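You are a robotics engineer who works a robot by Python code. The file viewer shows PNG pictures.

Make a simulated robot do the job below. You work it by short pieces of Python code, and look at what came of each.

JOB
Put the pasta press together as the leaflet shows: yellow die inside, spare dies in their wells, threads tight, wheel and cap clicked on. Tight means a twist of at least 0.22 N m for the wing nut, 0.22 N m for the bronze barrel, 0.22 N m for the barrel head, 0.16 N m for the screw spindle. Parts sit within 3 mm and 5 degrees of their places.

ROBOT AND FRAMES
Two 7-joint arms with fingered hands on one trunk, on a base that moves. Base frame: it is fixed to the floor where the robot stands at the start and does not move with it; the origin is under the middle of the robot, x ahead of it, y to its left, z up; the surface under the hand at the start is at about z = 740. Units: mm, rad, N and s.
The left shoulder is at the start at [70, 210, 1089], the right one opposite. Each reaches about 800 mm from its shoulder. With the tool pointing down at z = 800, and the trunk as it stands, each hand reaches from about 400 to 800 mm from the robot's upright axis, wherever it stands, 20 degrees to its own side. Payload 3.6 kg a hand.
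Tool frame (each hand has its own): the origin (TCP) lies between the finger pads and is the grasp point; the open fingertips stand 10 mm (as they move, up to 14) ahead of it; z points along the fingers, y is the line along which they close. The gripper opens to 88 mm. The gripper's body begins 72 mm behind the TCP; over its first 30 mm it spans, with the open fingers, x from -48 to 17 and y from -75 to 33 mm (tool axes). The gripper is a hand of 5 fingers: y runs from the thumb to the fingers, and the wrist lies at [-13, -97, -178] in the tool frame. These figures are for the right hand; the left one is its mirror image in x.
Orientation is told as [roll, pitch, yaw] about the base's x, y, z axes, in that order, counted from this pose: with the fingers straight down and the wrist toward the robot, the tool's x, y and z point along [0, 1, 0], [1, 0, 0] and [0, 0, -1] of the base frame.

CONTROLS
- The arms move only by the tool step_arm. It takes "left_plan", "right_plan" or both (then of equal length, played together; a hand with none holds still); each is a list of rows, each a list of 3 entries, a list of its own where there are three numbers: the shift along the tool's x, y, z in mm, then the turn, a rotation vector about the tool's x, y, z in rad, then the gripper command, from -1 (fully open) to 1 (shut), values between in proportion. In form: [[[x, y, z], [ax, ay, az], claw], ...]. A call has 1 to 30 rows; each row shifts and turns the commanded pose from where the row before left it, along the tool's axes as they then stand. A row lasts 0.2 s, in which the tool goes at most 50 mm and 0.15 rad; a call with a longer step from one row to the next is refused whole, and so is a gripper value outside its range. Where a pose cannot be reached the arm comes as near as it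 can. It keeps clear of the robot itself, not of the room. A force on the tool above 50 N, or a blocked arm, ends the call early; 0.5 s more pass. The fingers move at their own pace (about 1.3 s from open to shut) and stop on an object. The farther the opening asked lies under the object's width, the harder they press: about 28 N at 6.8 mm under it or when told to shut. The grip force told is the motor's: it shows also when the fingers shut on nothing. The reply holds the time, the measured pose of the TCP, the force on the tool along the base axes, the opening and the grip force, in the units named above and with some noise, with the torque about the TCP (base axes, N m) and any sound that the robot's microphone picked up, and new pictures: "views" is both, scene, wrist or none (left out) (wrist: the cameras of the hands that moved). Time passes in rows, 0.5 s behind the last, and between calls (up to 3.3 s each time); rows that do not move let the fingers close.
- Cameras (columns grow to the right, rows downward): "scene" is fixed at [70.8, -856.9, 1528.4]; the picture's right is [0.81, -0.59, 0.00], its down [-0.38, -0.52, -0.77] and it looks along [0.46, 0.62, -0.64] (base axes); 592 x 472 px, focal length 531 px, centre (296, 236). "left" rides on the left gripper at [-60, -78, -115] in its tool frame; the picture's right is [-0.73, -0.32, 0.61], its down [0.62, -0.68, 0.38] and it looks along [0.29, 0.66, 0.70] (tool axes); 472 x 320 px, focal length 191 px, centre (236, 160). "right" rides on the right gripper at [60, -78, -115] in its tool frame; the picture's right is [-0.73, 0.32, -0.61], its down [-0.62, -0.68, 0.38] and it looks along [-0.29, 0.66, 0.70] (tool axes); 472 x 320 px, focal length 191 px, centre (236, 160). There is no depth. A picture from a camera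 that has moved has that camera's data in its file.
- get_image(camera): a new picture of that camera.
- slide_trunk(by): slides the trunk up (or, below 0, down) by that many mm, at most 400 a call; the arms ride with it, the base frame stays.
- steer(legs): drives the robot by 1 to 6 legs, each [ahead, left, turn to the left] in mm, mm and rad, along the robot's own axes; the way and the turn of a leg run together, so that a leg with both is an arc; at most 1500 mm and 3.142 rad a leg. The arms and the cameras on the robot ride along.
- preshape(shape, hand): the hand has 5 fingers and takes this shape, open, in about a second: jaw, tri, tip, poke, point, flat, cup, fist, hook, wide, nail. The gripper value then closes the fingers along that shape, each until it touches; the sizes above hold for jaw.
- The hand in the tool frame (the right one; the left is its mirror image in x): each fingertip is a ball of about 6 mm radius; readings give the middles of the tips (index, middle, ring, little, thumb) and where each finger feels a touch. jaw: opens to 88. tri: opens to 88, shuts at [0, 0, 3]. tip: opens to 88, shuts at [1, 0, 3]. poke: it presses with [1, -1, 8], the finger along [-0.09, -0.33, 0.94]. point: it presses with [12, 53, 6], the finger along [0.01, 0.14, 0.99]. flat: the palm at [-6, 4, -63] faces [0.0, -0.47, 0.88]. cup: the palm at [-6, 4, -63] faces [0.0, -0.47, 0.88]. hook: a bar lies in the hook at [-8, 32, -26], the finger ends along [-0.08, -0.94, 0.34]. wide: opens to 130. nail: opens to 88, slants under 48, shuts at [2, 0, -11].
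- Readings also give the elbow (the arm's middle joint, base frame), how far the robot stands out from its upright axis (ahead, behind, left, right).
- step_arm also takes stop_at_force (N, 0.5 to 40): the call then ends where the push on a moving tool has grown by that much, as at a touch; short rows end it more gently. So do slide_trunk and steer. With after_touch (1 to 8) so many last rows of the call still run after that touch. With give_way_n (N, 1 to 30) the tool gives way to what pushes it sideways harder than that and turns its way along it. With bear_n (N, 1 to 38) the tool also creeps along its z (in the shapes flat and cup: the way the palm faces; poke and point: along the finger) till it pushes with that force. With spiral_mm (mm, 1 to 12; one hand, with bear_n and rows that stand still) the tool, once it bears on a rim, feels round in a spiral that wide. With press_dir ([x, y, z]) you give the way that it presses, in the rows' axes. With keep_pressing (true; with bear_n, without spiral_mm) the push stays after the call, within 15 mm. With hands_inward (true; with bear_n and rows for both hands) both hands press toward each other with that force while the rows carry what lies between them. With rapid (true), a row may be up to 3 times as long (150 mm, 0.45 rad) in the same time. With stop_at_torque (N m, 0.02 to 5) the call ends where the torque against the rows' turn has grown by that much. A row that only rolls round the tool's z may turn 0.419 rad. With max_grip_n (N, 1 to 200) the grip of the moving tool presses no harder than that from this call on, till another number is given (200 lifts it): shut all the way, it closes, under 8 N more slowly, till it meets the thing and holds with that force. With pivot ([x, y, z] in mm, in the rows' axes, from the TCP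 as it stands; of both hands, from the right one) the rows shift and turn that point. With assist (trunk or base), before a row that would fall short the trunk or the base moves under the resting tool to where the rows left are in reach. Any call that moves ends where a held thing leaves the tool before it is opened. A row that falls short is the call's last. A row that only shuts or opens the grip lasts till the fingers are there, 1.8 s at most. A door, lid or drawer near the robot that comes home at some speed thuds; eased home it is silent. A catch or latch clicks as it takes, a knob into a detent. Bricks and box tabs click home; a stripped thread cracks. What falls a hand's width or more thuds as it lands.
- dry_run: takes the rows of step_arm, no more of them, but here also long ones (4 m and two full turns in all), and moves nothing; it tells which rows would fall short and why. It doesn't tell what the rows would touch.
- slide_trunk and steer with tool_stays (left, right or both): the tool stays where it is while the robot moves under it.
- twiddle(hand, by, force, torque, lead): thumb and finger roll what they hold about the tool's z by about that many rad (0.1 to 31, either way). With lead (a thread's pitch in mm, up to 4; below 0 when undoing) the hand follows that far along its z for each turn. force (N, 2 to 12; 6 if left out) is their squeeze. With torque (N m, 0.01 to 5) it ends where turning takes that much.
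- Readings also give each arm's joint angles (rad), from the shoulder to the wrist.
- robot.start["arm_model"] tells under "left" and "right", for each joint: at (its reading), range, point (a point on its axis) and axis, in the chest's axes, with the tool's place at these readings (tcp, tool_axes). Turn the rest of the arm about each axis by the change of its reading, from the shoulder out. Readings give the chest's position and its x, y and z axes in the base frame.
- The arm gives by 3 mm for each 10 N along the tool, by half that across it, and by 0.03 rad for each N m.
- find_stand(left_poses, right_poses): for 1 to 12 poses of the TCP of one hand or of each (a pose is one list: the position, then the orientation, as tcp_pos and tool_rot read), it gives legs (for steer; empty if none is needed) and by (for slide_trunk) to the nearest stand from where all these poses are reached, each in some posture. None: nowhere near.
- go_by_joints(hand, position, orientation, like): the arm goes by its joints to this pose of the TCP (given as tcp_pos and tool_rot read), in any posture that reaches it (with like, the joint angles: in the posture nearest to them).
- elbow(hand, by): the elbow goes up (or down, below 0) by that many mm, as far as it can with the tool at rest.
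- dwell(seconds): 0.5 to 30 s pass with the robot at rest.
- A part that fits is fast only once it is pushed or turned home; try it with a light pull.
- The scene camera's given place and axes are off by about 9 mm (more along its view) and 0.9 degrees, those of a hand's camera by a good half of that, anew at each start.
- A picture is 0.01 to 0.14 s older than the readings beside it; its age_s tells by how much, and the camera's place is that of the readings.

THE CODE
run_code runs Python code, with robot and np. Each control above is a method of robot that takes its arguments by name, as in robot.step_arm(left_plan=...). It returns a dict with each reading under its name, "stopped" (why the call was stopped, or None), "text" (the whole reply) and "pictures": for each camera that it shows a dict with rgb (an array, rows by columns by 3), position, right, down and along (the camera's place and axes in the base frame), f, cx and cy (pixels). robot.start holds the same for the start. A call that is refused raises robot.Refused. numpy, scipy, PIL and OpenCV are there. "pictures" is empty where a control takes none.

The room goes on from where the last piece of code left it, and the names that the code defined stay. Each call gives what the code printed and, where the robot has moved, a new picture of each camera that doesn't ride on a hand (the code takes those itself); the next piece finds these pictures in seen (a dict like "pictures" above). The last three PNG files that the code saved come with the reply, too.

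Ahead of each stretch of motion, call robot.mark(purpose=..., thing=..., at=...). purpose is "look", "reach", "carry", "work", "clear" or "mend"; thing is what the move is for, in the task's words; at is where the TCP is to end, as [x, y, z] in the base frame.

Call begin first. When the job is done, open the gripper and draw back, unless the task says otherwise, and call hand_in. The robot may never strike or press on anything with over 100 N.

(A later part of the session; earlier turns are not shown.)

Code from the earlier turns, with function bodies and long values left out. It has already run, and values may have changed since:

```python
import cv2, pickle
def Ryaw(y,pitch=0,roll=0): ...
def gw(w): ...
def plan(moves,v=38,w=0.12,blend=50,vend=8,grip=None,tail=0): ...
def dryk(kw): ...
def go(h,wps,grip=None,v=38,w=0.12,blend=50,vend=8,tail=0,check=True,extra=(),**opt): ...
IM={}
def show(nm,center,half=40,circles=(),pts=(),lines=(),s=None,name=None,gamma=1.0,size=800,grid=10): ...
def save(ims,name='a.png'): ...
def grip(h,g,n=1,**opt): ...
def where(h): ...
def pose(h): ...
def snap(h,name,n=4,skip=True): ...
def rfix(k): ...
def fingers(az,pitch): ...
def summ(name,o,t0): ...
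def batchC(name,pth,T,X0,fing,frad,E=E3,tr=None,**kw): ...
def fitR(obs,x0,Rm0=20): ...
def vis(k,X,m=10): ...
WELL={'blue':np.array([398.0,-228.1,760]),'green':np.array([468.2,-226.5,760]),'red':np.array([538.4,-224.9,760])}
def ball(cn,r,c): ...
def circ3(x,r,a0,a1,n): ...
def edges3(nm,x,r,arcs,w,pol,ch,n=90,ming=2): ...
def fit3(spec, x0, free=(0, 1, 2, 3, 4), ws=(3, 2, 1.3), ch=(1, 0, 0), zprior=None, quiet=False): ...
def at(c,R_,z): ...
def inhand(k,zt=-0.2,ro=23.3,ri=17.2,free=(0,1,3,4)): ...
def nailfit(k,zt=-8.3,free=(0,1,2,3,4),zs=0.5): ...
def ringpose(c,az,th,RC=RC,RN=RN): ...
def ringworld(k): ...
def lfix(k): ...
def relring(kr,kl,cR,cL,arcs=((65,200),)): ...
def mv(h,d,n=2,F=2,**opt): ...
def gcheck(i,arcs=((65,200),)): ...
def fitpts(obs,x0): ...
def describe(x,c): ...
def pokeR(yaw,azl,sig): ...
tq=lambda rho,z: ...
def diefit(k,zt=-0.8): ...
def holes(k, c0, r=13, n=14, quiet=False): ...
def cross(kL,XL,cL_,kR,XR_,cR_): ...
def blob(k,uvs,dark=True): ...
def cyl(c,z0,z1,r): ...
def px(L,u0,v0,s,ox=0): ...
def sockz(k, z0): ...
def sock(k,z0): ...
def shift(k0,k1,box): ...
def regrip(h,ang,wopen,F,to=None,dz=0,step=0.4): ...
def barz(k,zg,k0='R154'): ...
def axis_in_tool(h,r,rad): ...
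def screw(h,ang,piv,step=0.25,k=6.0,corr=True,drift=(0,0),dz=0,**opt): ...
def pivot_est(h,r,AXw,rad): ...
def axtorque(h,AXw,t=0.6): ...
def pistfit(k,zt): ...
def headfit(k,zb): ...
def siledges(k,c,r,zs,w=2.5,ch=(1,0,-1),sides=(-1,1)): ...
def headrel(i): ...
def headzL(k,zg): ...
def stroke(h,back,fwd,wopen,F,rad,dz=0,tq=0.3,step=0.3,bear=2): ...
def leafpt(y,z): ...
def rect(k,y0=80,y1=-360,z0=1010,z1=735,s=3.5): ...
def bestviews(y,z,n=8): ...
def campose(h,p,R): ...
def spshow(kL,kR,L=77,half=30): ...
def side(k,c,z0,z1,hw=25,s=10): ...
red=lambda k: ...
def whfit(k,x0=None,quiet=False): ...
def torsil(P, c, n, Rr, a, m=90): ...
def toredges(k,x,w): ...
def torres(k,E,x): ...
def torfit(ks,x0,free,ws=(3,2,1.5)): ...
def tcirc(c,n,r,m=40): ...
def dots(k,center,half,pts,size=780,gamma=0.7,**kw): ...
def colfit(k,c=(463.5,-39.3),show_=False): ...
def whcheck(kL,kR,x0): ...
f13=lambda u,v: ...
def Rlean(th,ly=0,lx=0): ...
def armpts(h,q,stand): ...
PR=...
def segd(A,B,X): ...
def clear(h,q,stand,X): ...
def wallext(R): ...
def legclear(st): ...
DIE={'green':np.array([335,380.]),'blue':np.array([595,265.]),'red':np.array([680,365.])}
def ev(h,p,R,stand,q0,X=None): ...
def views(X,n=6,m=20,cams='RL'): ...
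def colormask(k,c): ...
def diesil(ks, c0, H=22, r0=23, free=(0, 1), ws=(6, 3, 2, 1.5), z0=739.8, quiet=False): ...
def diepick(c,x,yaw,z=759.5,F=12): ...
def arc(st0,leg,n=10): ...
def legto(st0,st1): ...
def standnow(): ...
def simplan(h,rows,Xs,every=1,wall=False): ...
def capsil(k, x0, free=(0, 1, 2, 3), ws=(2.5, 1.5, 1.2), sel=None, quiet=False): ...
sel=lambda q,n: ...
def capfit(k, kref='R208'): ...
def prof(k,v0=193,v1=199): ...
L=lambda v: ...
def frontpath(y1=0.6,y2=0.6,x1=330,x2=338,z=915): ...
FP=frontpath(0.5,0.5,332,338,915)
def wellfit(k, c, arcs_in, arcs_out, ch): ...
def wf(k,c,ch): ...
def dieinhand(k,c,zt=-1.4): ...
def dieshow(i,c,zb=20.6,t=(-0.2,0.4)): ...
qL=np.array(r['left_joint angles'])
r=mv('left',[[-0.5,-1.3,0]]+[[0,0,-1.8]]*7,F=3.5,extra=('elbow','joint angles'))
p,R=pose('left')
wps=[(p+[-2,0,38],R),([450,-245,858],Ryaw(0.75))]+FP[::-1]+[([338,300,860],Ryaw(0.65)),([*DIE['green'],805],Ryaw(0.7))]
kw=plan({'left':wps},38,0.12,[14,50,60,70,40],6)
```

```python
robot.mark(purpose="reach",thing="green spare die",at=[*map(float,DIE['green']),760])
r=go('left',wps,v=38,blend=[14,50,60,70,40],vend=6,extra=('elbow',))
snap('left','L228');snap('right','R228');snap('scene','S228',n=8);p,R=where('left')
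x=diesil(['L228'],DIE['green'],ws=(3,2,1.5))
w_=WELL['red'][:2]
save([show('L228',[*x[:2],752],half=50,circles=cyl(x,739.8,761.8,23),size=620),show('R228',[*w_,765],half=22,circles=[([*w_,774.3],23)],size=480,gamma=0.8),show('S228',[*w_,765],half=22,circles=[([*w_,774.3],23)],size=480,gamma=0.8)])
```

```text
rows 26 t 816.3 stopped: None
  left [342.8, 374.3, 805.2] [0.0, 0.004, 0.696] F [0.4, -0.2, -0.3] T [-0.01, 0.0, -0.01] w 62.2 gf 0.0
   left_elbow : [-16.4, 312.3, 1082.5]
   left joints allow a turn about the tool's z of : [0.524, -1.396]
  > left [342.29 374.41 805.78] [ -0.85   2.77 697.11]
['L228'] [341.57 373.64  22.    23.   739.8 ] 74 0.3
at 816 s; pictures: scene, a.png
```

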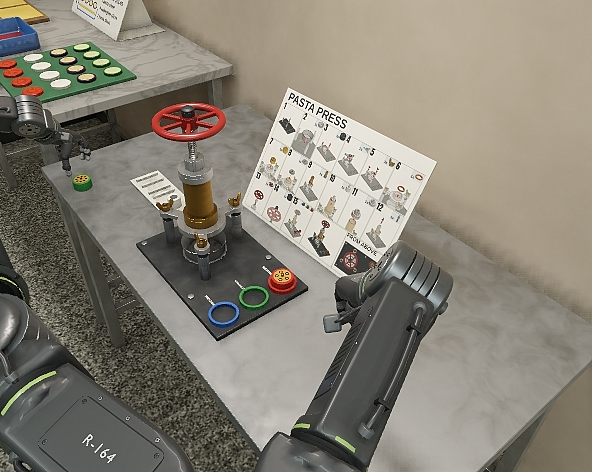

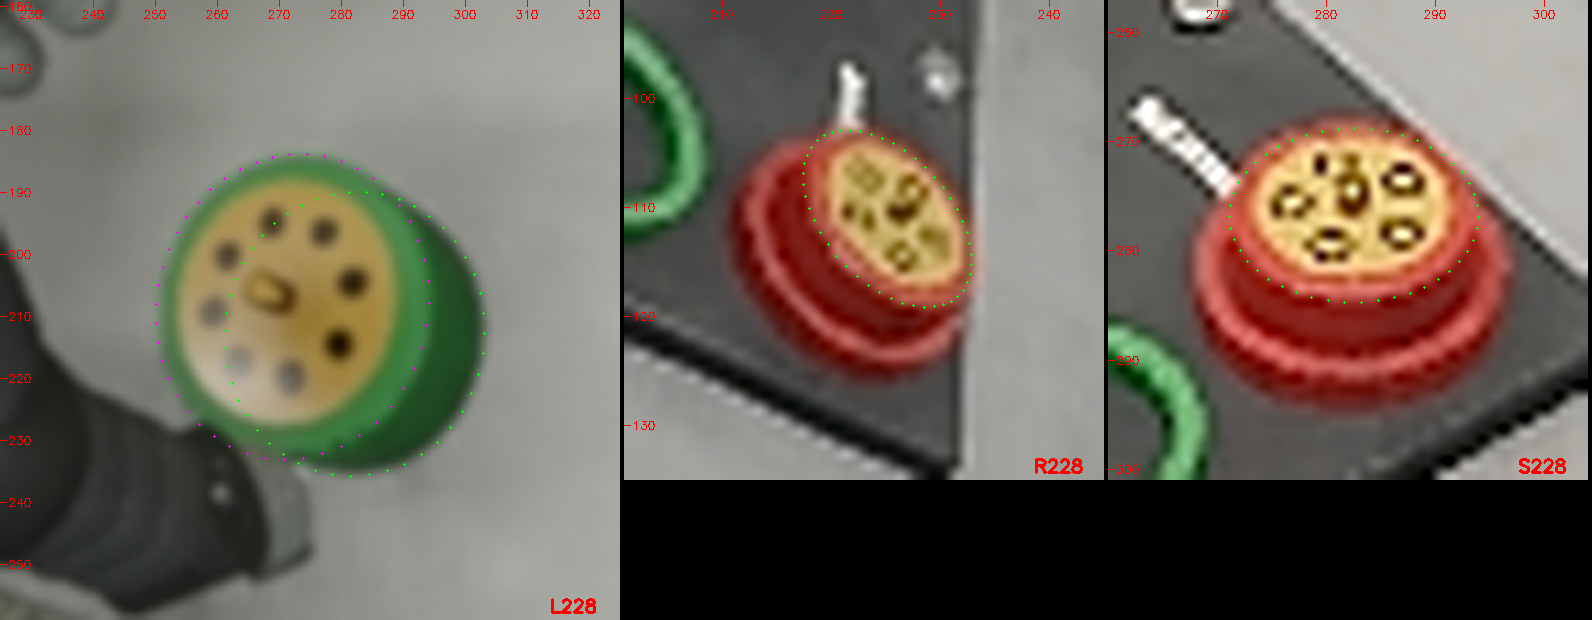

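```python
r=diepick('green',[341.9,373.7],0.7,z=760.0)
snap('left','L229');p,R=where('left');t=dieinhand('L229','green')
save([show('L229',(250,195),half=50,circles=cyl(p+R@np.array([-0.2,0.4,0]),739.8,762.3,23),size=700,gamma=0.8)])
```

```text
rows 4 t 817.6 stopped: None
  left [342.4, 373.7, 759.8] [0.003, -0.004, 0.697] F [0.6, 0.1, -1.0] T [0.0, -0.01, 0.0] w 62.2 gf 0.1
   left joints allow a turn about the tool's z of : [0.349, -1.745]
  > left [342.5  373.84 760.18] [  1.19  -1.61 698.23]
off [ 0.28 -0.55 -0.  ]
rows 1 t 819.3 stopped: None
  left [342.3, 373.8, 759.8] [0.001, -0.004, 0.697] F [-0.6, -0.9, -0.1] T [0.01, -0.01, 0.0] w 39.2 gf 11.3
   left_mean force : [-0.06, 0.19, 0.12]
   left_fingertips : [[-7.1, 25.5, 3.0], [7.9, 25.3, 2.8], [21.2, -4.9, -49.5], [29.8, -7.2, -54.4], [0.1, -27.0, 2.8]]
   left_touch : [[-7.0, 21.8, 3.5], [6.8, 21.6, 3.2], None, None, [0.3, -22.2, 3.4]]
   left joints allow a turn about the tool's z of : [0.349, -1.745]
[ 0.04 -0.26 26.74]
  > left [342.61 373.86 760.25] [  1.22  -2.26 697.55]
L229 brass face centre in tool [ 2.46  1.35 -1.39] r 18.75
at 819 s; pictures: scene, a.png
```

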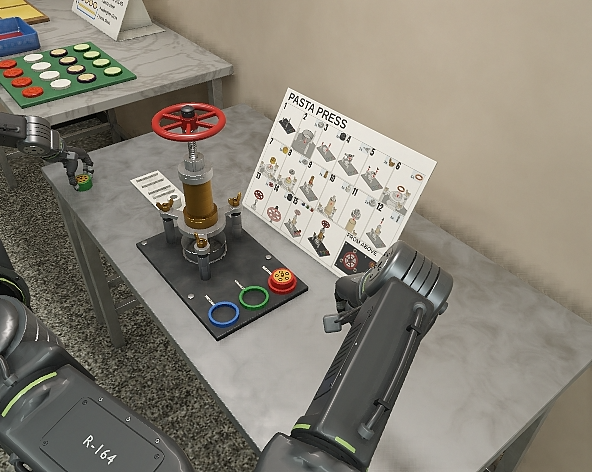

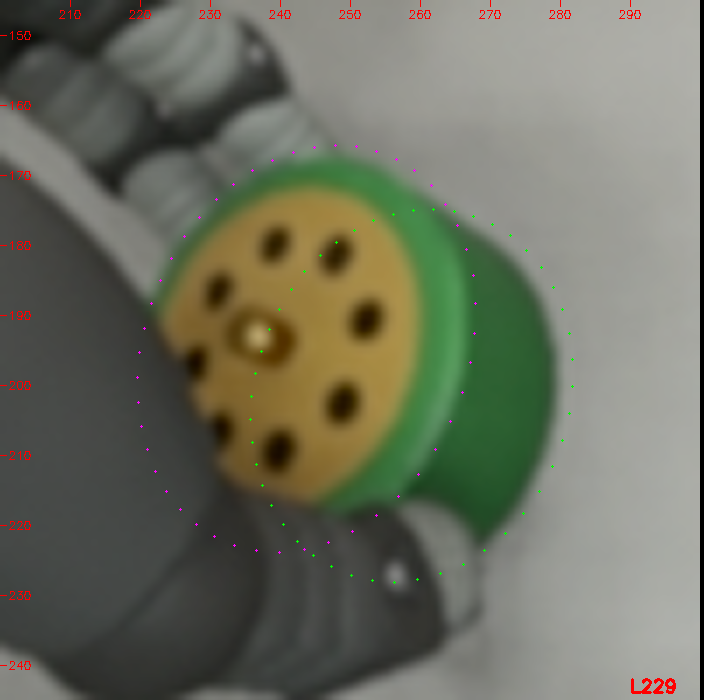

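```python
robot.mark(purpose="carry",thing="green spare die",at=[468.2,-226.5,773])
p,R=pose('left');R1=Ryaw(0.8);tg=np.r_[WELL['green'][:2]+[-0.3,0.3],787]-R1@np.array([1.4,0.5,0])
wps=[(p+[0,-3,45],R),([336,280,870],Ryaw(0.6))]+FP+[([440,-232,850],Ryaw(0.75)),(tg+[-3,0,16],R1),(tg,R1)]
kw=plan({'left':wps},38,0.12,[20,50,70,60,40,10],4);print(dryk(kw)[1][:120]);simplan('left',kw['left_plan'],[PR],every=3)
r=go('left',wps,v=38,blend=[20,50,70,60,40,10],vend=4,extra=('elbow','joint angles'))
print(clear('left',np.array(r['left_joint angles']),standnow(),PR))
snap('left','L230');snap('right','R230');snap('scene','S230',n=8);p,R=where('left');t=dieinhand('L230','green')
dieshow(230,'green',t=(t[0]-0.2,t[1]-0.8))
```

```text
every row is in reach
left fingertips at the last pose, as now bent (base frame): [[492.0, -214.0, 783.0], [481.0, -204.
[343. 373. 772.] 0.0 [[328, 347, 273, 275, 283, 222, 304]] elbow [  -5.  311. 1075.] [ 1.71 -0.76] 
[339. 324. 838.] 0.0 [[328, 347, 265, 255, 259, 202, 249]] elbow [ -29.  310. 1081.] [ 1.95 -0.99] 
[335. 222. 882.] 0.0 [[328, 347, 192, 194, 190, 155, 158]] elbow [ -14.  311. 1084.] [ 2.25 -1.25] 
[333. 112. 905.] 0.0 [[328, 343, 134, 121, 124, 96, 83]] elbow [  63.  296. 1149.] [ 2.44 -1.35] 
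[334.   0. 915.] 0.0 [[328, 294, 107, 81, 67, 90, 64]] elbow [ 166.  203. 1245.] [ 2.47 -1.29] 
[ 337. -112.  915.] 0.0 [[328, 243, 127, 97, 70, 144, 58]] elbow [ 216.   67. 1290.] [ 2.31 -1.2 ] 
[ 392. -198.  881.] 0.0 [[328, 177, 115, 121, 91, 187, 43]] elbow [ 252.  -30. 1250.] [ 1.88 -1.21] 
[ 454. -229.  823.] 0.0 [[328, 96, 73, 118, 68, 185, 59]] elbow [ 283.  -66. 1166.] [ 1.43 -1.3 ] 
[ 469. -228.  787.] 0.0 [[328, 67, 55, 98, 59, 174, 58]] elbow [ 290.  -67. 1127.] [ 1.31 -1.32] 
rows 25 t 825.7 stopped: None
  left [470.4, -227.3, 785.8] [-0.002, 0.0, 0.801] F [-1.4, 0.4, -1.2] T [-0.01, 0.0, 0.0] w 36.7 gf 12.2
   left_touch : [[-6.5, 21.2, 3.5], [7.2, 21.2, 3.7], None, None, [0.0, -22.9, 3.0]]
   left_joint angles : [1.7, -0.236, -2.157, 1.337, 1.321, -1.407, 2.313]
   left_elbow : [299.2, -51.8, 1113.8]
   left joints allow a turn about the tool's z of : [1.571, -0.349]
[327, 52, 44, 98, 58, 174, 57]
  > left [ 469.53 -227.14  785.88] [ -1.22   0.17 800.87]
L230 brass face centre in tool [ 2.01  0.89 -1.4 ] r 18.59
die bottom [ 468.3  -225.84  765.28]
at 826 s; pictures: scene, a.png
```

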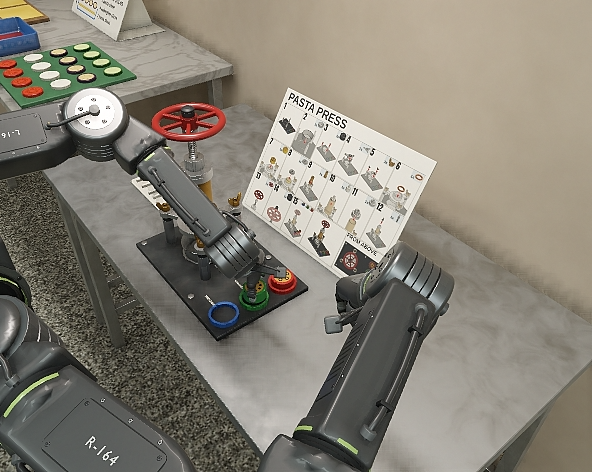

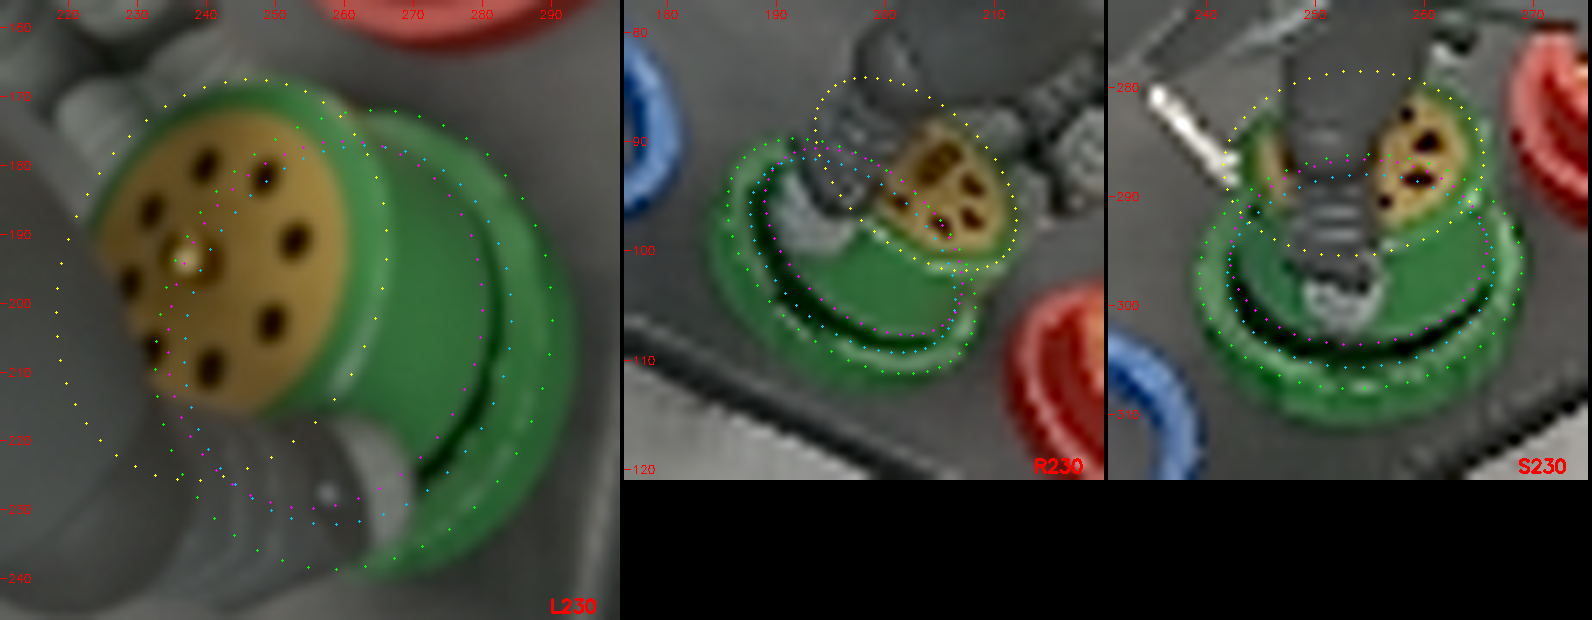

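```python
r=mv('left',[[0,0,-2]]*9,F=3,extra=('elbow',))
snap('left','L231');snap('right','R231');snap('scene','S231',n=8);p,R=where('left')
dieshow(231,'green',t=(t[0]-0.2,t[1]-0.8))
```

```text
rows 9 t 827.5 stopped: stopped in row 6 (left hand): the force on the tool changed by as much as was asked; the commanded pose now lies on the row's line, as far along as the tool got
  left [470.3, -227.8, 779.1] [-0.002, 0.0, 0.803] F [-0.7, 0.5, 0.2] T [-0.01, 0.03, 0.03] w 37.0 gf 12.1
   left_touch : [[-7.4, 21.1, 3.5], [7.3, 21.7, 3.6], None, None, [1.4, -22.5, 3.1]]
   left_elbow : [299.9, -52.7, 1105.8]
   left joints allow a turn about the tool's z of : [1.571, -0.349]
  > left [ 469.92 -226.97  779.63] [ -1.57   0.01 801.25]
die bottom [ 468.7  -225.67  759.03]
at 827 s; pictures: scene, a.png
```

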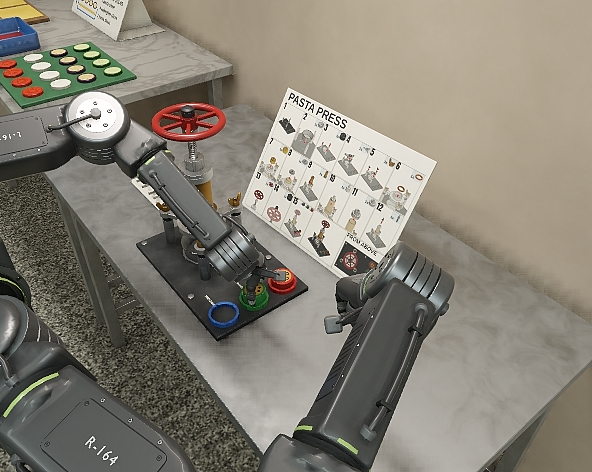

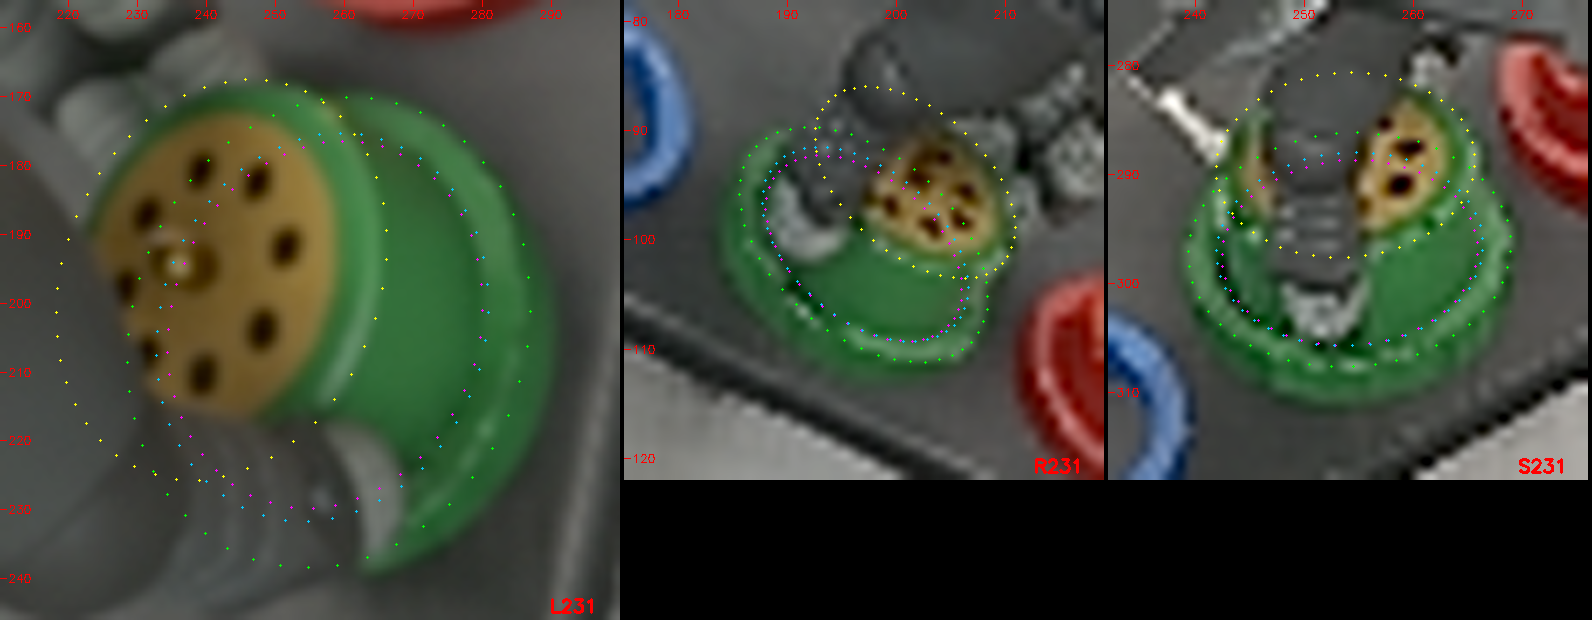

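```python
r=mv('left',[[-1.1,0.8,0]]+[[0,0,-1.8]]*7,F=3.5,extra=('elbow',))
snap('left','L232');snap('right','R232');snap('scene','S232',n=8);p,R=where('left')
dieshow(232,'green',t=(t[0]-0.2,t[1]-0.8))
```

```text
rows 8 t 829.5 stopped: stopped in row 8 (left hand): the force on the tool changed by as much as was asked; the commanded pose now lies on the row's line, as far along as the tool got
  left [469.6, -225.8, 772.9] [0.0, -0.002, 0.803] F [-0.3, 0.0, 0.2] T [0.05, 0.01, 0.0] w 37.2 gf 12.2
   left_touch : [[-7.3, 20.7, 3.0], [7.2, 20.6, 4.1], None, None, [-0.3, -22.7, 3.1]]
   left_elbow : [298.6, -51.8, 1100.6]
   left joints allow a turn about the tool's z of : [1.745, -0.349]
  > left [ 468.9  -226.16  772.45] [ -0.58  -1.6  802.02]
die bottom [ 467.68 -224.82  751.85]
at 830 s; pictures: scene, a.png
```

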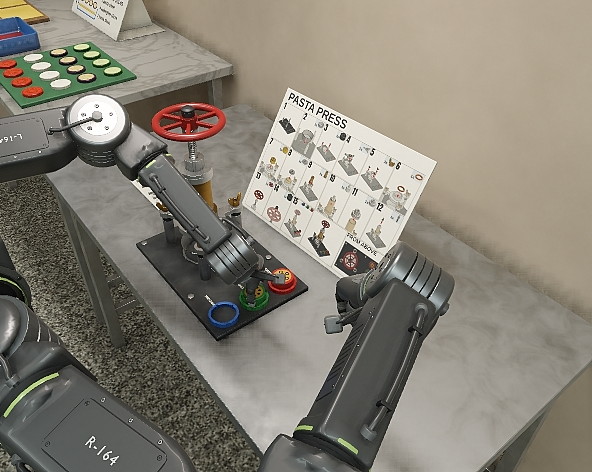

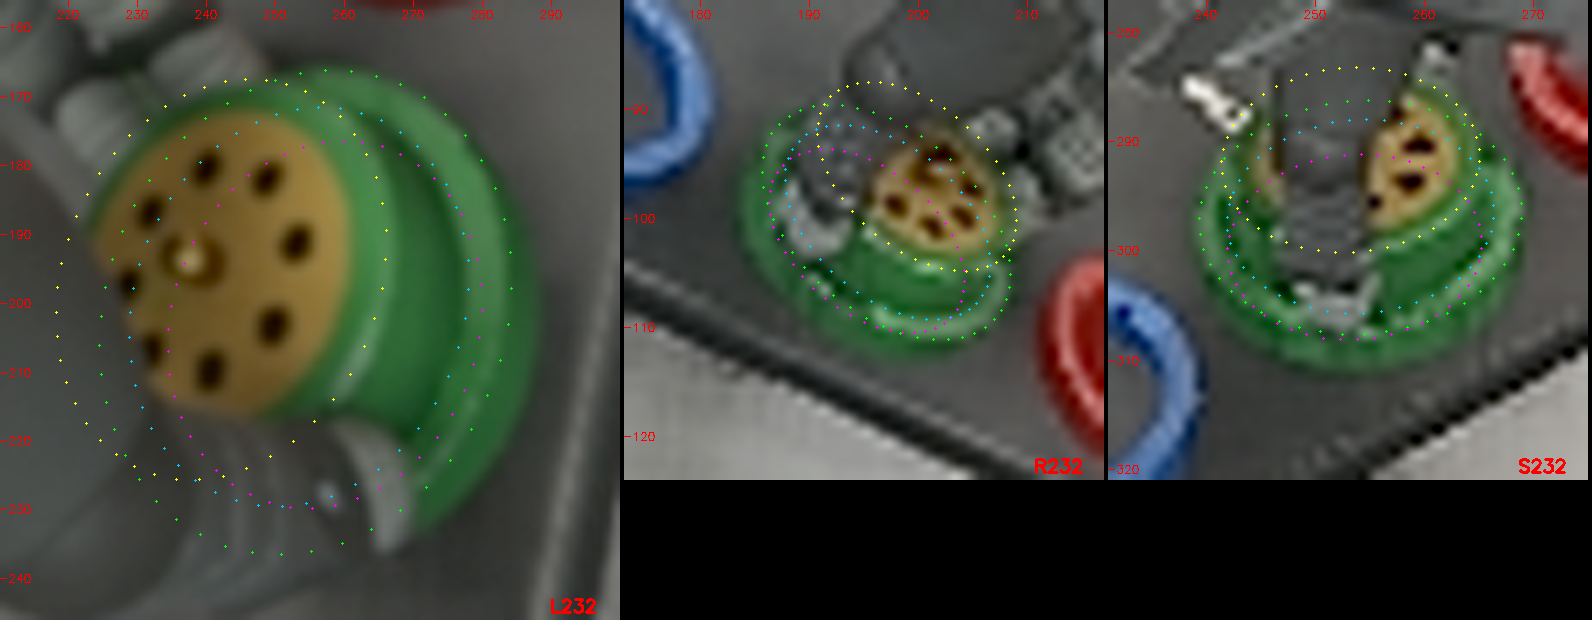

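```python
robot.mark(purpose="clear",thing="green spare die",at=[467,-226,812])
grip('left',gw(62))
p,R=pose('left')
wps=[(p+[-1,0,40],R),([420,-225,862],Ryaw(0.7))]+FP[::-1]+[([430,215,880],Ryaw(0.55)),([*DIE['blue'],805],Ryaw(0.6))]
bl=[14,30,60,60,70]
kw=plan({'left':wps},38,0.12,bl,6);ok,tx=dryk(kw);print(tx[:300]);simplan('left',kw['left_plan'],[PR],every=2)
```

```text
rows 1 t 831.1 stopped: None
  left [469.6, -225.9, 773.0] [-0.002, 0.0, 0.803] F [-0.1, -0.1, 0.4] T [0.05, 0.03, 0.01] w 64.9 gf 0.0
   left_mean force : [-0.16, 0.0, 0.06]
   left joints allow a turn about the tool's z of : [1.745, -0.349]
every row is in reach
left fingertips at the last pose, as now bent (base frame): [[625.0, 281.0, 802.0], [616.0, 293.0, 803.0], [573.0, 280.0, 853.0], [566.0, 288.0, 859.0], [558.0, 245.0, 802.0]]
[ 469. -226.  785.] 0.0 [[327, 65, 53, 96, 57, 173, 56]] elbow [ 293.  -67. 1128.] [ 1.33 -1.31] 
[ 452. -226.  829.] 0.0 [[327, 102, 75, 119, 67, 183, 56]] elbow [ 283.  -63. 1177.] [ 1.48 -1.29] 
[ 399. -208.  876.] 0.0 [[327, 167, 113, 127, 90, 195, 48]] elbow [ 258.  -41. 1243.] [ 1.83 -1.22] 
[ 352. -161.  906.] 0.0 [[327, 221, 133, 113, 88, 172, 54]] elbow [ 231.   10. 1286.] [ 2.16 -1.18] 
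[336. -90. 915.] 0.0 [[327, 249, 120, 90, 65, 130, 62]] elbow [ 213.   93. 1286.] [ 2.37 -1.22] 
[334. -15. 915.] 0.0 [[327, 284, 107, 80, 64, 95, 68]] elbow [ 178.  185. 1254.] [ 2.46 -1.28] 
[338.  58. 913.] 0.0 [[327, 325, 111, 91, 87, 80, 57]] elbow [ 116.  262. 1197.] [ 2.46 -1.33] 
[369. 125. 902.] 0.0 [[327, 338, 109, 102, 109, 72, 67]] elbow [  78.  291. 1144.] [ 2.3 -1.3] 
[411. 183. 886.] 0.0 [[327, 338, 115, 119, 131, 86, 101]] elbow [  76.  296. 1115.] [ 2.05 -1.2 ] 
[467. 225. 862.] 0.0 [[327, 325, 124, 128, 155, 110, 145]] elbow [ 110.  285. 1098.] [ 1.74 -1.08] 
[528. 247. 834.] 0.0 [[327, 291, 134, 138, 168, 129, 188]] elbow [ 160.  259. 1076.] [ 1.39 -0.99] 
[569. 260. 815.] 0.0 [[327, 252, 150, 155, 183, 153, 223]] elbow [ 196.  229. 1055.] [ 1.08 -0.92] 
[590. 267. 805.] 0.0 [[327, 223, 153, 167, 193, 169, 241]] elbow [ 217.  207. 1043.] [ 0.88 -0.89]
at 831 s; pictures: scene
```

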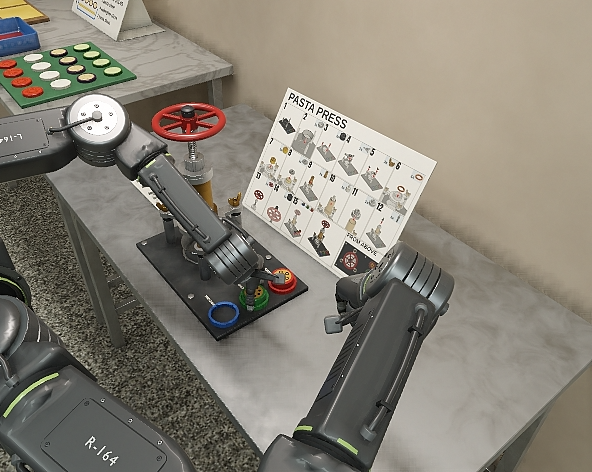

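```python
robot.mark(purpose="reach",thing="blue spare die",at=[*map(float,DIE['blue']),760])
r=go('left',wps,grip=gw(62),v=38,blend=bl,vend=6,extra=('elbow',))
snap('left','L233');snap('right','R233');snap('scene','S233',n=8);p,R=where('left')
x=diesil(['L233'],DIE['blue'],ws=(3,2,1.5))
w_=WELL['green'][:2]
save([show('L233',[*x[:2],752],half=50,circles=cyl(x,739.8,761.8,23),size=620),show('R233',[*w_,765],half=22,circles=[([*w_,774.3],23)],size=480,gamma=0.8),show('S233',[*w_,765],half=22,circles=[([*w_,774.3],23)],size=480,gamma=0.8)])
print(dryk(plan({'left':[([*x[:2],760],Ryaw(0.6))]},20,0.12,50,4))[1][:200])
```

```text
rows 25 t 837.3 stopped: None
  left [589.8, 265.2, 803.5] [0.005, 0.001, 0.598] F [0.2, 0.6, 0.1] T [0.0, 0.0, -0.04] w 64.9 gf 0.1
   left_elbow : [228.2, 206.4, 1082.7]
   left joints allow a turn about the tool's z of : [0.873, -0.698]
  > left [589.78 266.37 804.03] [  3.97   0.22 598.52]
['L233'] [588.77 265.96  22.    23.   739.8 ] 74 0.37
every row is in reach
left fingertips at the last pose, as now bent (base frame): [[624.0, 280.0, 758.0], [615.0, 292.0, 759.0], [572.0, 280.0, 808.0], [566.0, 287.0, 813.0], [557.0, 244.0, 758.0]]
at 837 s; pictures: scene, a.png
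```

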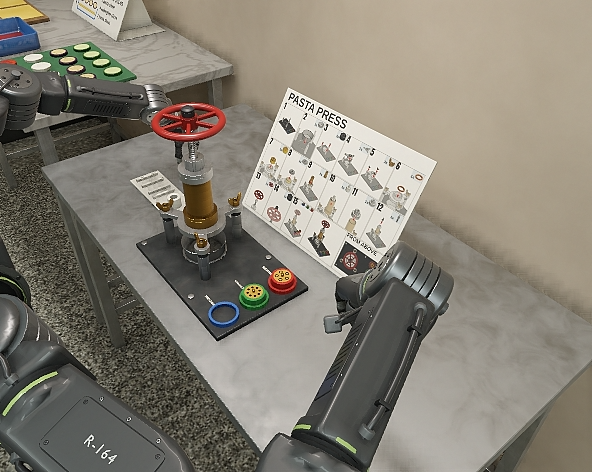

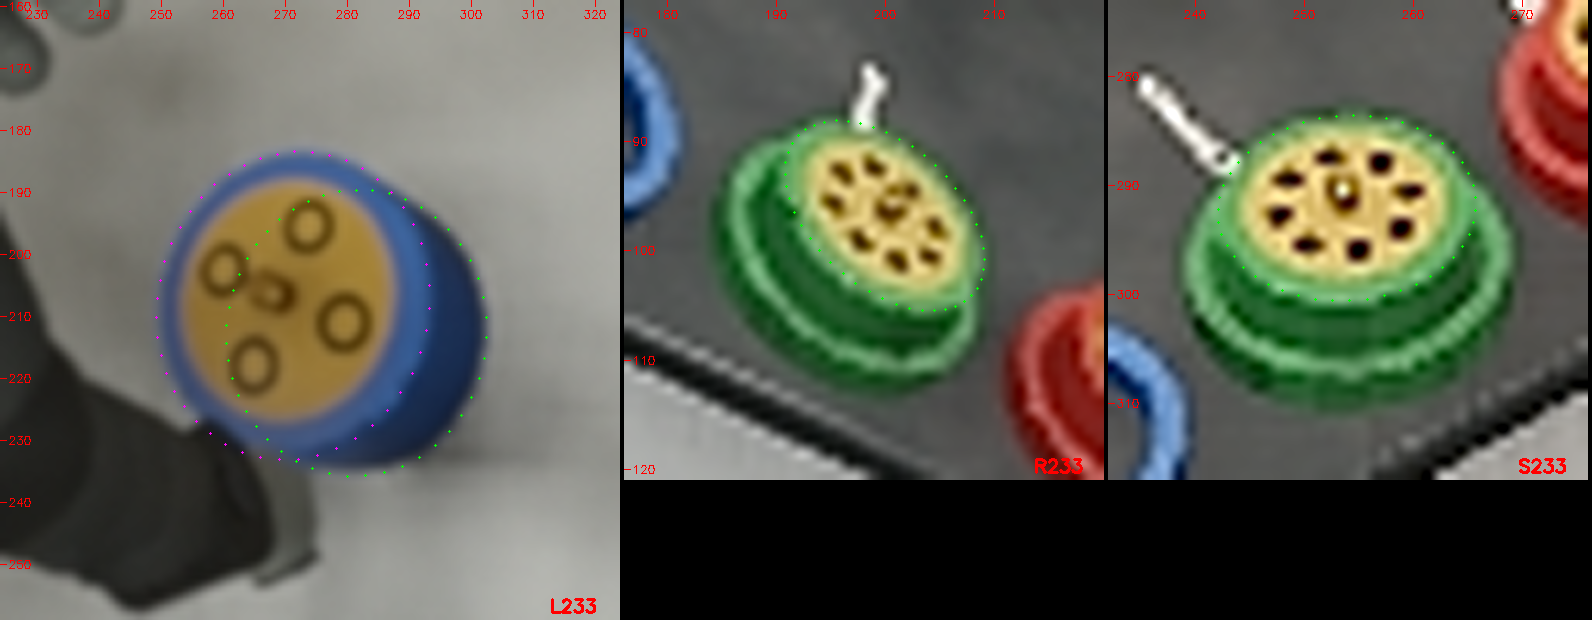

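```python
r=diepick('blue',[589.1,266.3],0.6,z=760.0)
snap('left','L234');p,R=where('left');t=dieinhand('L234','blue')
save([show('L234',(250,195),half=50,circles=cyl(p+R@np.array([t[0]-0.2,t[1]-0.8,0]),739.8,762.3,23),size=700,gamma=0.8)])
R1=Ryaw(0.75);tg=np.r_[398.0,-227.3,786]-R1@np.array([t[0]-0.6,t[1]-0.9,0])
wps=[(p+[-2,-1,45],R),([430,215,880],Ryaw(0.55))]+FP+[([385,-225,850],Ryaw(0.7)),(tg+[-2,0,16],R1),(tg,R1)]
bl=[20,70,60,40,30,10]
kw=plan({'left':wps},38,0.12,bl,4);print(dryk(kw)[1][:120]);simplan('left',kw['left_plan'],[PR],every=2)
```

```text
rows 4 t 838.6 stopped: None
  left [591.5, 265.7, 761.2] [-0.002, 0.0, 0.598] F [0.7, 1.0, -0.1] T [0.0, 0.0, 0.03] w 64.9 gf 0.1
   left joints allow a turn about the tool's z of : [0.349, -0.524]
  > left [590.47 266.28 760.76] [ -0.74  -0.13 598.79]
off [ 0.79 -1.12 -0.  ]
rows 1 t 840.3 stopped: None
  left [591.4, 265.6, 761.0] [-0.002, 0.0, 0.598] F [-0.9, 0.1, 0.2] T [0.01, -0.01, -0.01] w 39.9 gf 11.9
   left_mean force : [0.16, 0.06, -0.04]
   left_fingertips : [[-7.3, 23.9, 4.1], [7.4, 24.9, 3.5], [21.1, -5.9, -46.8], [29.7, -7.5, -52.3], [0.6, -28.9, 2.7]]
   left_touch : [[-5.8, 20.0, 4.4], [4.9, 20.6, 3.0], None, None, [-0.7, -25.1, 3.1]]
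   left joints allow a turn about the tool's z of : [0.349, -0.524]
[ 1.13 -1.73 27.17]
  > left [590.89 266.17 760.99] [ -0.99  -0.25 598.28]
L234 brass face centre in tool [ 1.37 -2.   -1.4 ] r 17.83
every row is in reach
left fingertips at the last pose, as now bent (base frame): [[423.0, -215.0, 783.0], [414.0, -204.
[590. 266. 773.] 0.0 [[327, 208, 149, 162, 184, 158, 243]] elbow [ 228.  198. 1047.] [ 0.81 -0.74] 
[571. 259. 814.] 0.0 [[327, 250, 149, 155, 183, 154, 223]] elbow [ 200.  230. 1062.] [ 1.08 -0.89] 
[507. 239. 844.] 0.0 [[327, 307, 128, 132, 164, 122, 171]] elbow [ 141.  272. 1078.] [ 1.52 -1.05] 
[444. 212. 873.] 0.0 [[327, 333, 121, 125, 146, 100, 128]] elbow [  94.  294. 1098.] [ 1.87 -1.15] 
[394. 162. 893.] 0.0 [[327, 339, 112, 112, 122, 78, 85]] elbow [  75.  297. 1126.] [ 2.16 -1.24] 
[354. 101. 907.] 0.0 [[327, 336, 111, 98, 102, 74, 64]] elbow [  89.  286. 1162.] [ 2.38 -1.32] 
[334.  31. 915.] 0.0 [[327, 312, 110, 86, 77, 84, 58]] elbow [ 142.  237. 1223.] [ 2.48 -1.31] 
[335. -43. 915.] 0.0 [[327, 269, 109, 80, 61, 106, 65]] elbow [ 196.  150. 1270.] [ 2.43 -1.25] 
[ 337. -117.  915.] 0.0 [[327, 241, 129, 100, 72, 148, 58]] elbow [ 219.   60. 1292.] [ 2.31 -1.19] 
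[ 355. -183.  892.] 0.0 [[327, 205, 136, 128, 107, 190, 59]] elbow [ 239.  -18. 1275.] [ 2.07 -1.19] 
[ 384. -221.  847.] 0.0 [[327, 145, 114, 147, 84, 194, 61]] elbow [ 266.  -59. 1220.] [ 1.79 -1.26] 
[ 398. -226.  806.] 0.0 [[327, 103, 89, 123, 65, 178, 56]] elbow [ 281.  -65. 1177.] [ 1.67 -1.3 ] 
[ 401. -226.  786.] 0.0 [[327, 87, 78, 113, 60, 173, 54]] elbow [ 287.  -66. 1157.] [ 1.63 -1.3 ]
at 840 s; pictures: scene, a.png
```

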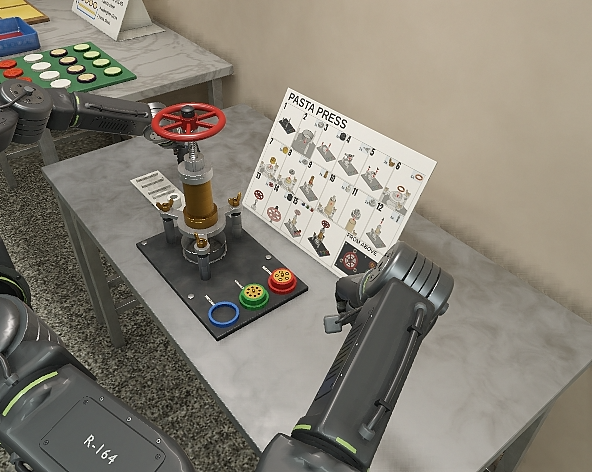

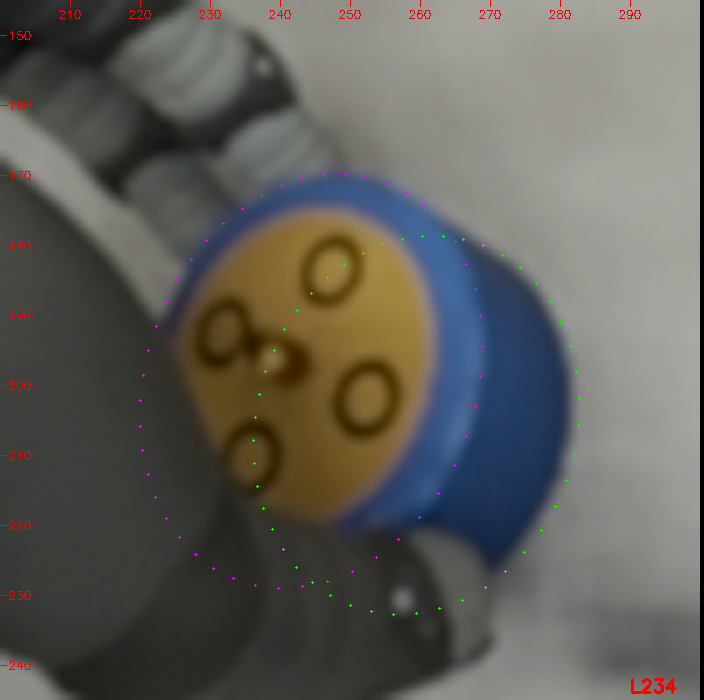

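```python
robot.mark(purpose="carry",thing="blue spare die",at=[398.0,-228.1,773])
tg=np.r_[397.8,-227.3,788]-R1@np.array([0.9,-1.8,0]);wps[-2]=(tg+[-2,0,16],R1);wps[-1]=(tg,R1)
r=go('left',wps,v=38,blend=bl,vend=4,extra=('elbow','fingertips'))
snap('left','L235');snap('right','R235');snap('scene','S235',n=8);p,R=where('left');t=dieinhand('L235','blue')
dieshow(235,'blue',zb=21.2,t=(t[0]-0.2,t[1]-0.3))
```

```text
rows 25 t 846.4 stopped: None
  left [399.2, -227.7, 790.1] [-0.003, 0.0, 0.747] F [-0.4, -0.1, -1.9] T [-0.01, 0.02, -0.03] w 36.5 gf 11.8
   left_fingertips : [[-7.2, 22.8, 4.3], [7.4, 23.7, 2.4], [21.5, -5.2, -54.3], [30.9, -5.9, -57.6], [0.1, -27.8, 2.7]]
   left_touch : [[-4.6, 19.4, 3.8], [5.7, 19.9, 2.6], None, None, [-0.1, -25.1, 2.5]]
   left_elbow : [294.5, -48.6, 1140.6]
   left joints allow a turn about the tool's z of : [3.665, -0.349]
  > left [ 399.59 -227.33  789.23] [ -1.42  -0.46 748.44]
L235 brass face centre in tool [ 0.96 -1.68 -1.4 ] r 17.83
die bottom [ 397.66 -228.13  768.03]
at 846 s; pictures: scene, a.png
```

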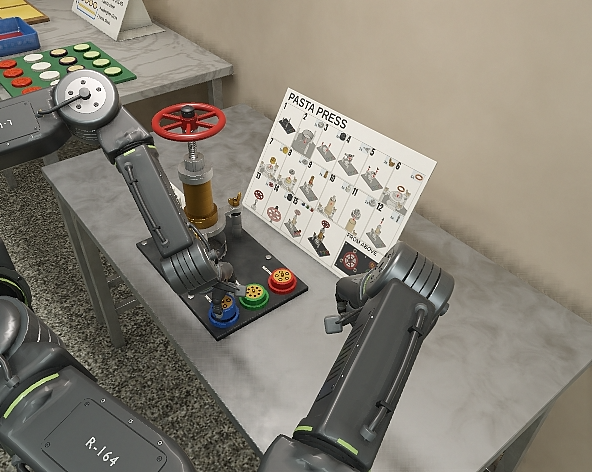

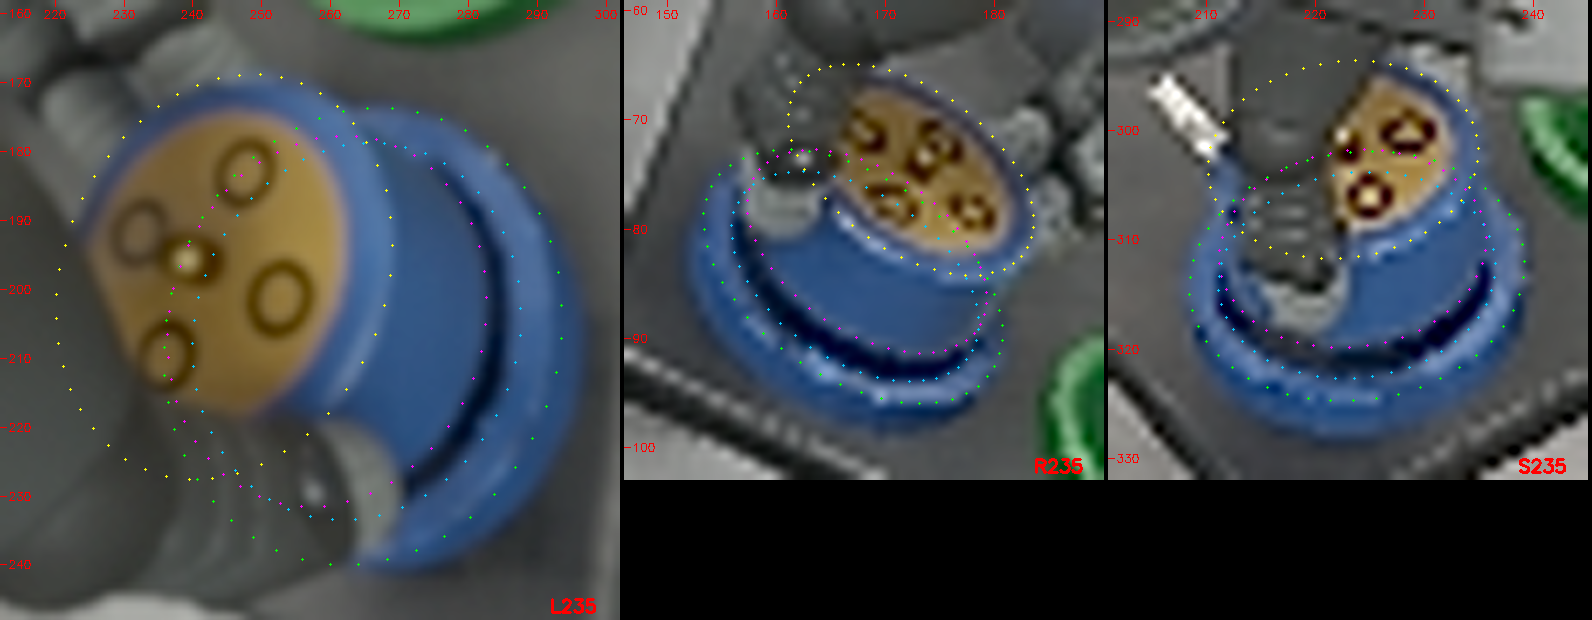

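```python
r=mv('left',[[0.1,1.2,-3]]+[[0,0,-2]]*9,F=3.2,extra=('elbow',))
snap('left','L236');snap('right','R236');snap('scene','S236',n=8);p,R=where('left')
dieshow(236,'blue',zb=21.2,t=(t[0]-0.2,t[1]-0.3))
```

```text
rows 10 t 848.9 stopped: stopped in row 10 (left hand): the force on the tool changed by as much as was asked; the commanded pose now lies on the row's line, as far along as the tool got
  left [399.3, -226.0, 772.4] [-0.002, 0.0, 0.749] F [-0.8, 0.2, 0.5] T [-0.01, -0.01, 0.01] w 36.4 gf 11.7
   left_touch : [[-6.0, 18.9, 4.1], [5.4, 20.0, 2.6], None, None, [0.5, -25.6, 3.4]]
   left_elbow : [298.9, -46.4, 1130.4]
   left joints allow a turn about the tool's z of : [3.665, -0.524]
  > left [ 399.05 -226.14  773.07] [ -1.97   0.04 750.09]
die bottom [ 397.12 -226.96  751.87]
at 849 s; pictures: scene, a.png
```

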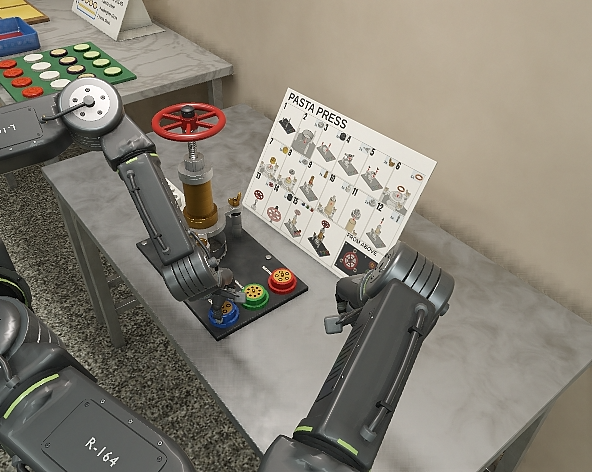

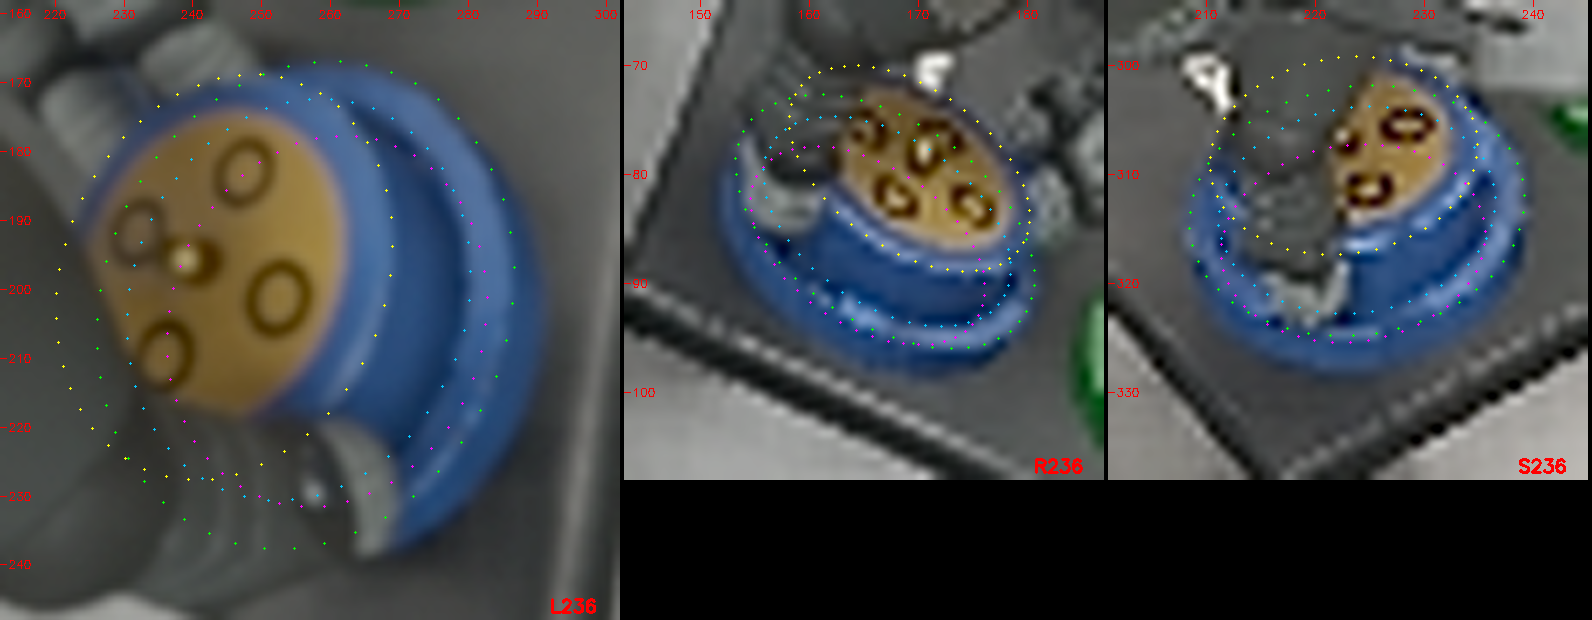

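```python
robot.mark(purpose="clear",thing="blue spare die",at=[295,-265,930])
grip('left',gw(64))
p,R=pose('left')
wps=[(p+[-1,0,45],R),([295,-265,930],Ryaw(0.5))]
kw=plan({'left':wps},30,0.12,[18],8);ok,tx=dryk(kw);print(tx[:200]);simplan('left',kw['left_plan'],[PR],every=2)
r=go('left',wps,v=30,blend=[18],extra=('elbow',))
snap('left','L237');snap('right','R237');snap('scene','S237',n=8)
save([cv2.resize(IM[k]['rgb'].astype(np.uint8),None,fx=1.65,fy=1.65,interpolation=cv2.INTER_CUBIC) for k in('L237','R237')])
cs=[([*WELL[c][:2],774.5],23) for c in WELL]
save([show('L237',[468,-226,765],half=70,circles=cs,size=780,gamma=0.8),show('R237',[468,-226,765],half=48,circles=cs,size=780,gamma=0.8)],'b.png')
```

```text
rows 1 t 850.6 stopped: None
  left [399.2, -226.0, 772.4] [-0.002, 0.0, 0.749] F [0.2, 0.4, 0.7] T [-0.01, 0.01, -0.01] w 65.2 gf 0.0
   left_mean force : [0.02, -0.16, 0.08]
   left joints allow a turn about the tool's z of : [3.665, -0.524]
every row is in reach
left fingertips at the last pose, as now bent (base frame): [[333.0, -254.0, 926.0], [324.0, -240.0, 927.0], [280.0, -250.0, 977.0], [275.0, -242.0, 983.0], [263.0, -284.0, 927.0
[ 399. -226.  785.] 0.0 [[326, 87, 79, 114, 60, 173, 55]] elbow [ 288.  -67. 1158.] [ 1.65 -1.3 ] 
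[ 386. -231.  831.] 0.0 [[326, 129, 108, 144, 83, 195, 67]] elbow [ 273.  -68. 1203.] [ 1.75 -1.28] 
[ 347. -245.  873.] 0.0 [[326, 179, 155, 185, 133, 239, 102]] elbow [ 248.  -75. 1247.] [ 1.89 -1.26] 
[ 313. -258.  910.] 0.0 [[326, 224, 199, 208, 175, 272, 142]] elbow [ 220.  -80. 1284.] [ 1.99 -1.24] 
[ 295. -265.  930.] 0.0 [[326, 247, 224, 223, 185, 287, 165]] elbow [ 203.  -81. 1302.] [ 2.02 -1.23] 
rows 9 t 852.9 stopped: None
  left [295.0, -265.1, 930.4] [0.002, -0.002, 0.506] F [-0.1, -0.1, 0.3] T [0.0, -0.01, 0.02] w 65.2 gf 0.0
   left_elbow : [234.4, -59.7, 1271.2]
   left joints allow a turn about the tool's z of : [1.745, -0.175]
at 853 s; pictures: scene, a.png, b.png
```

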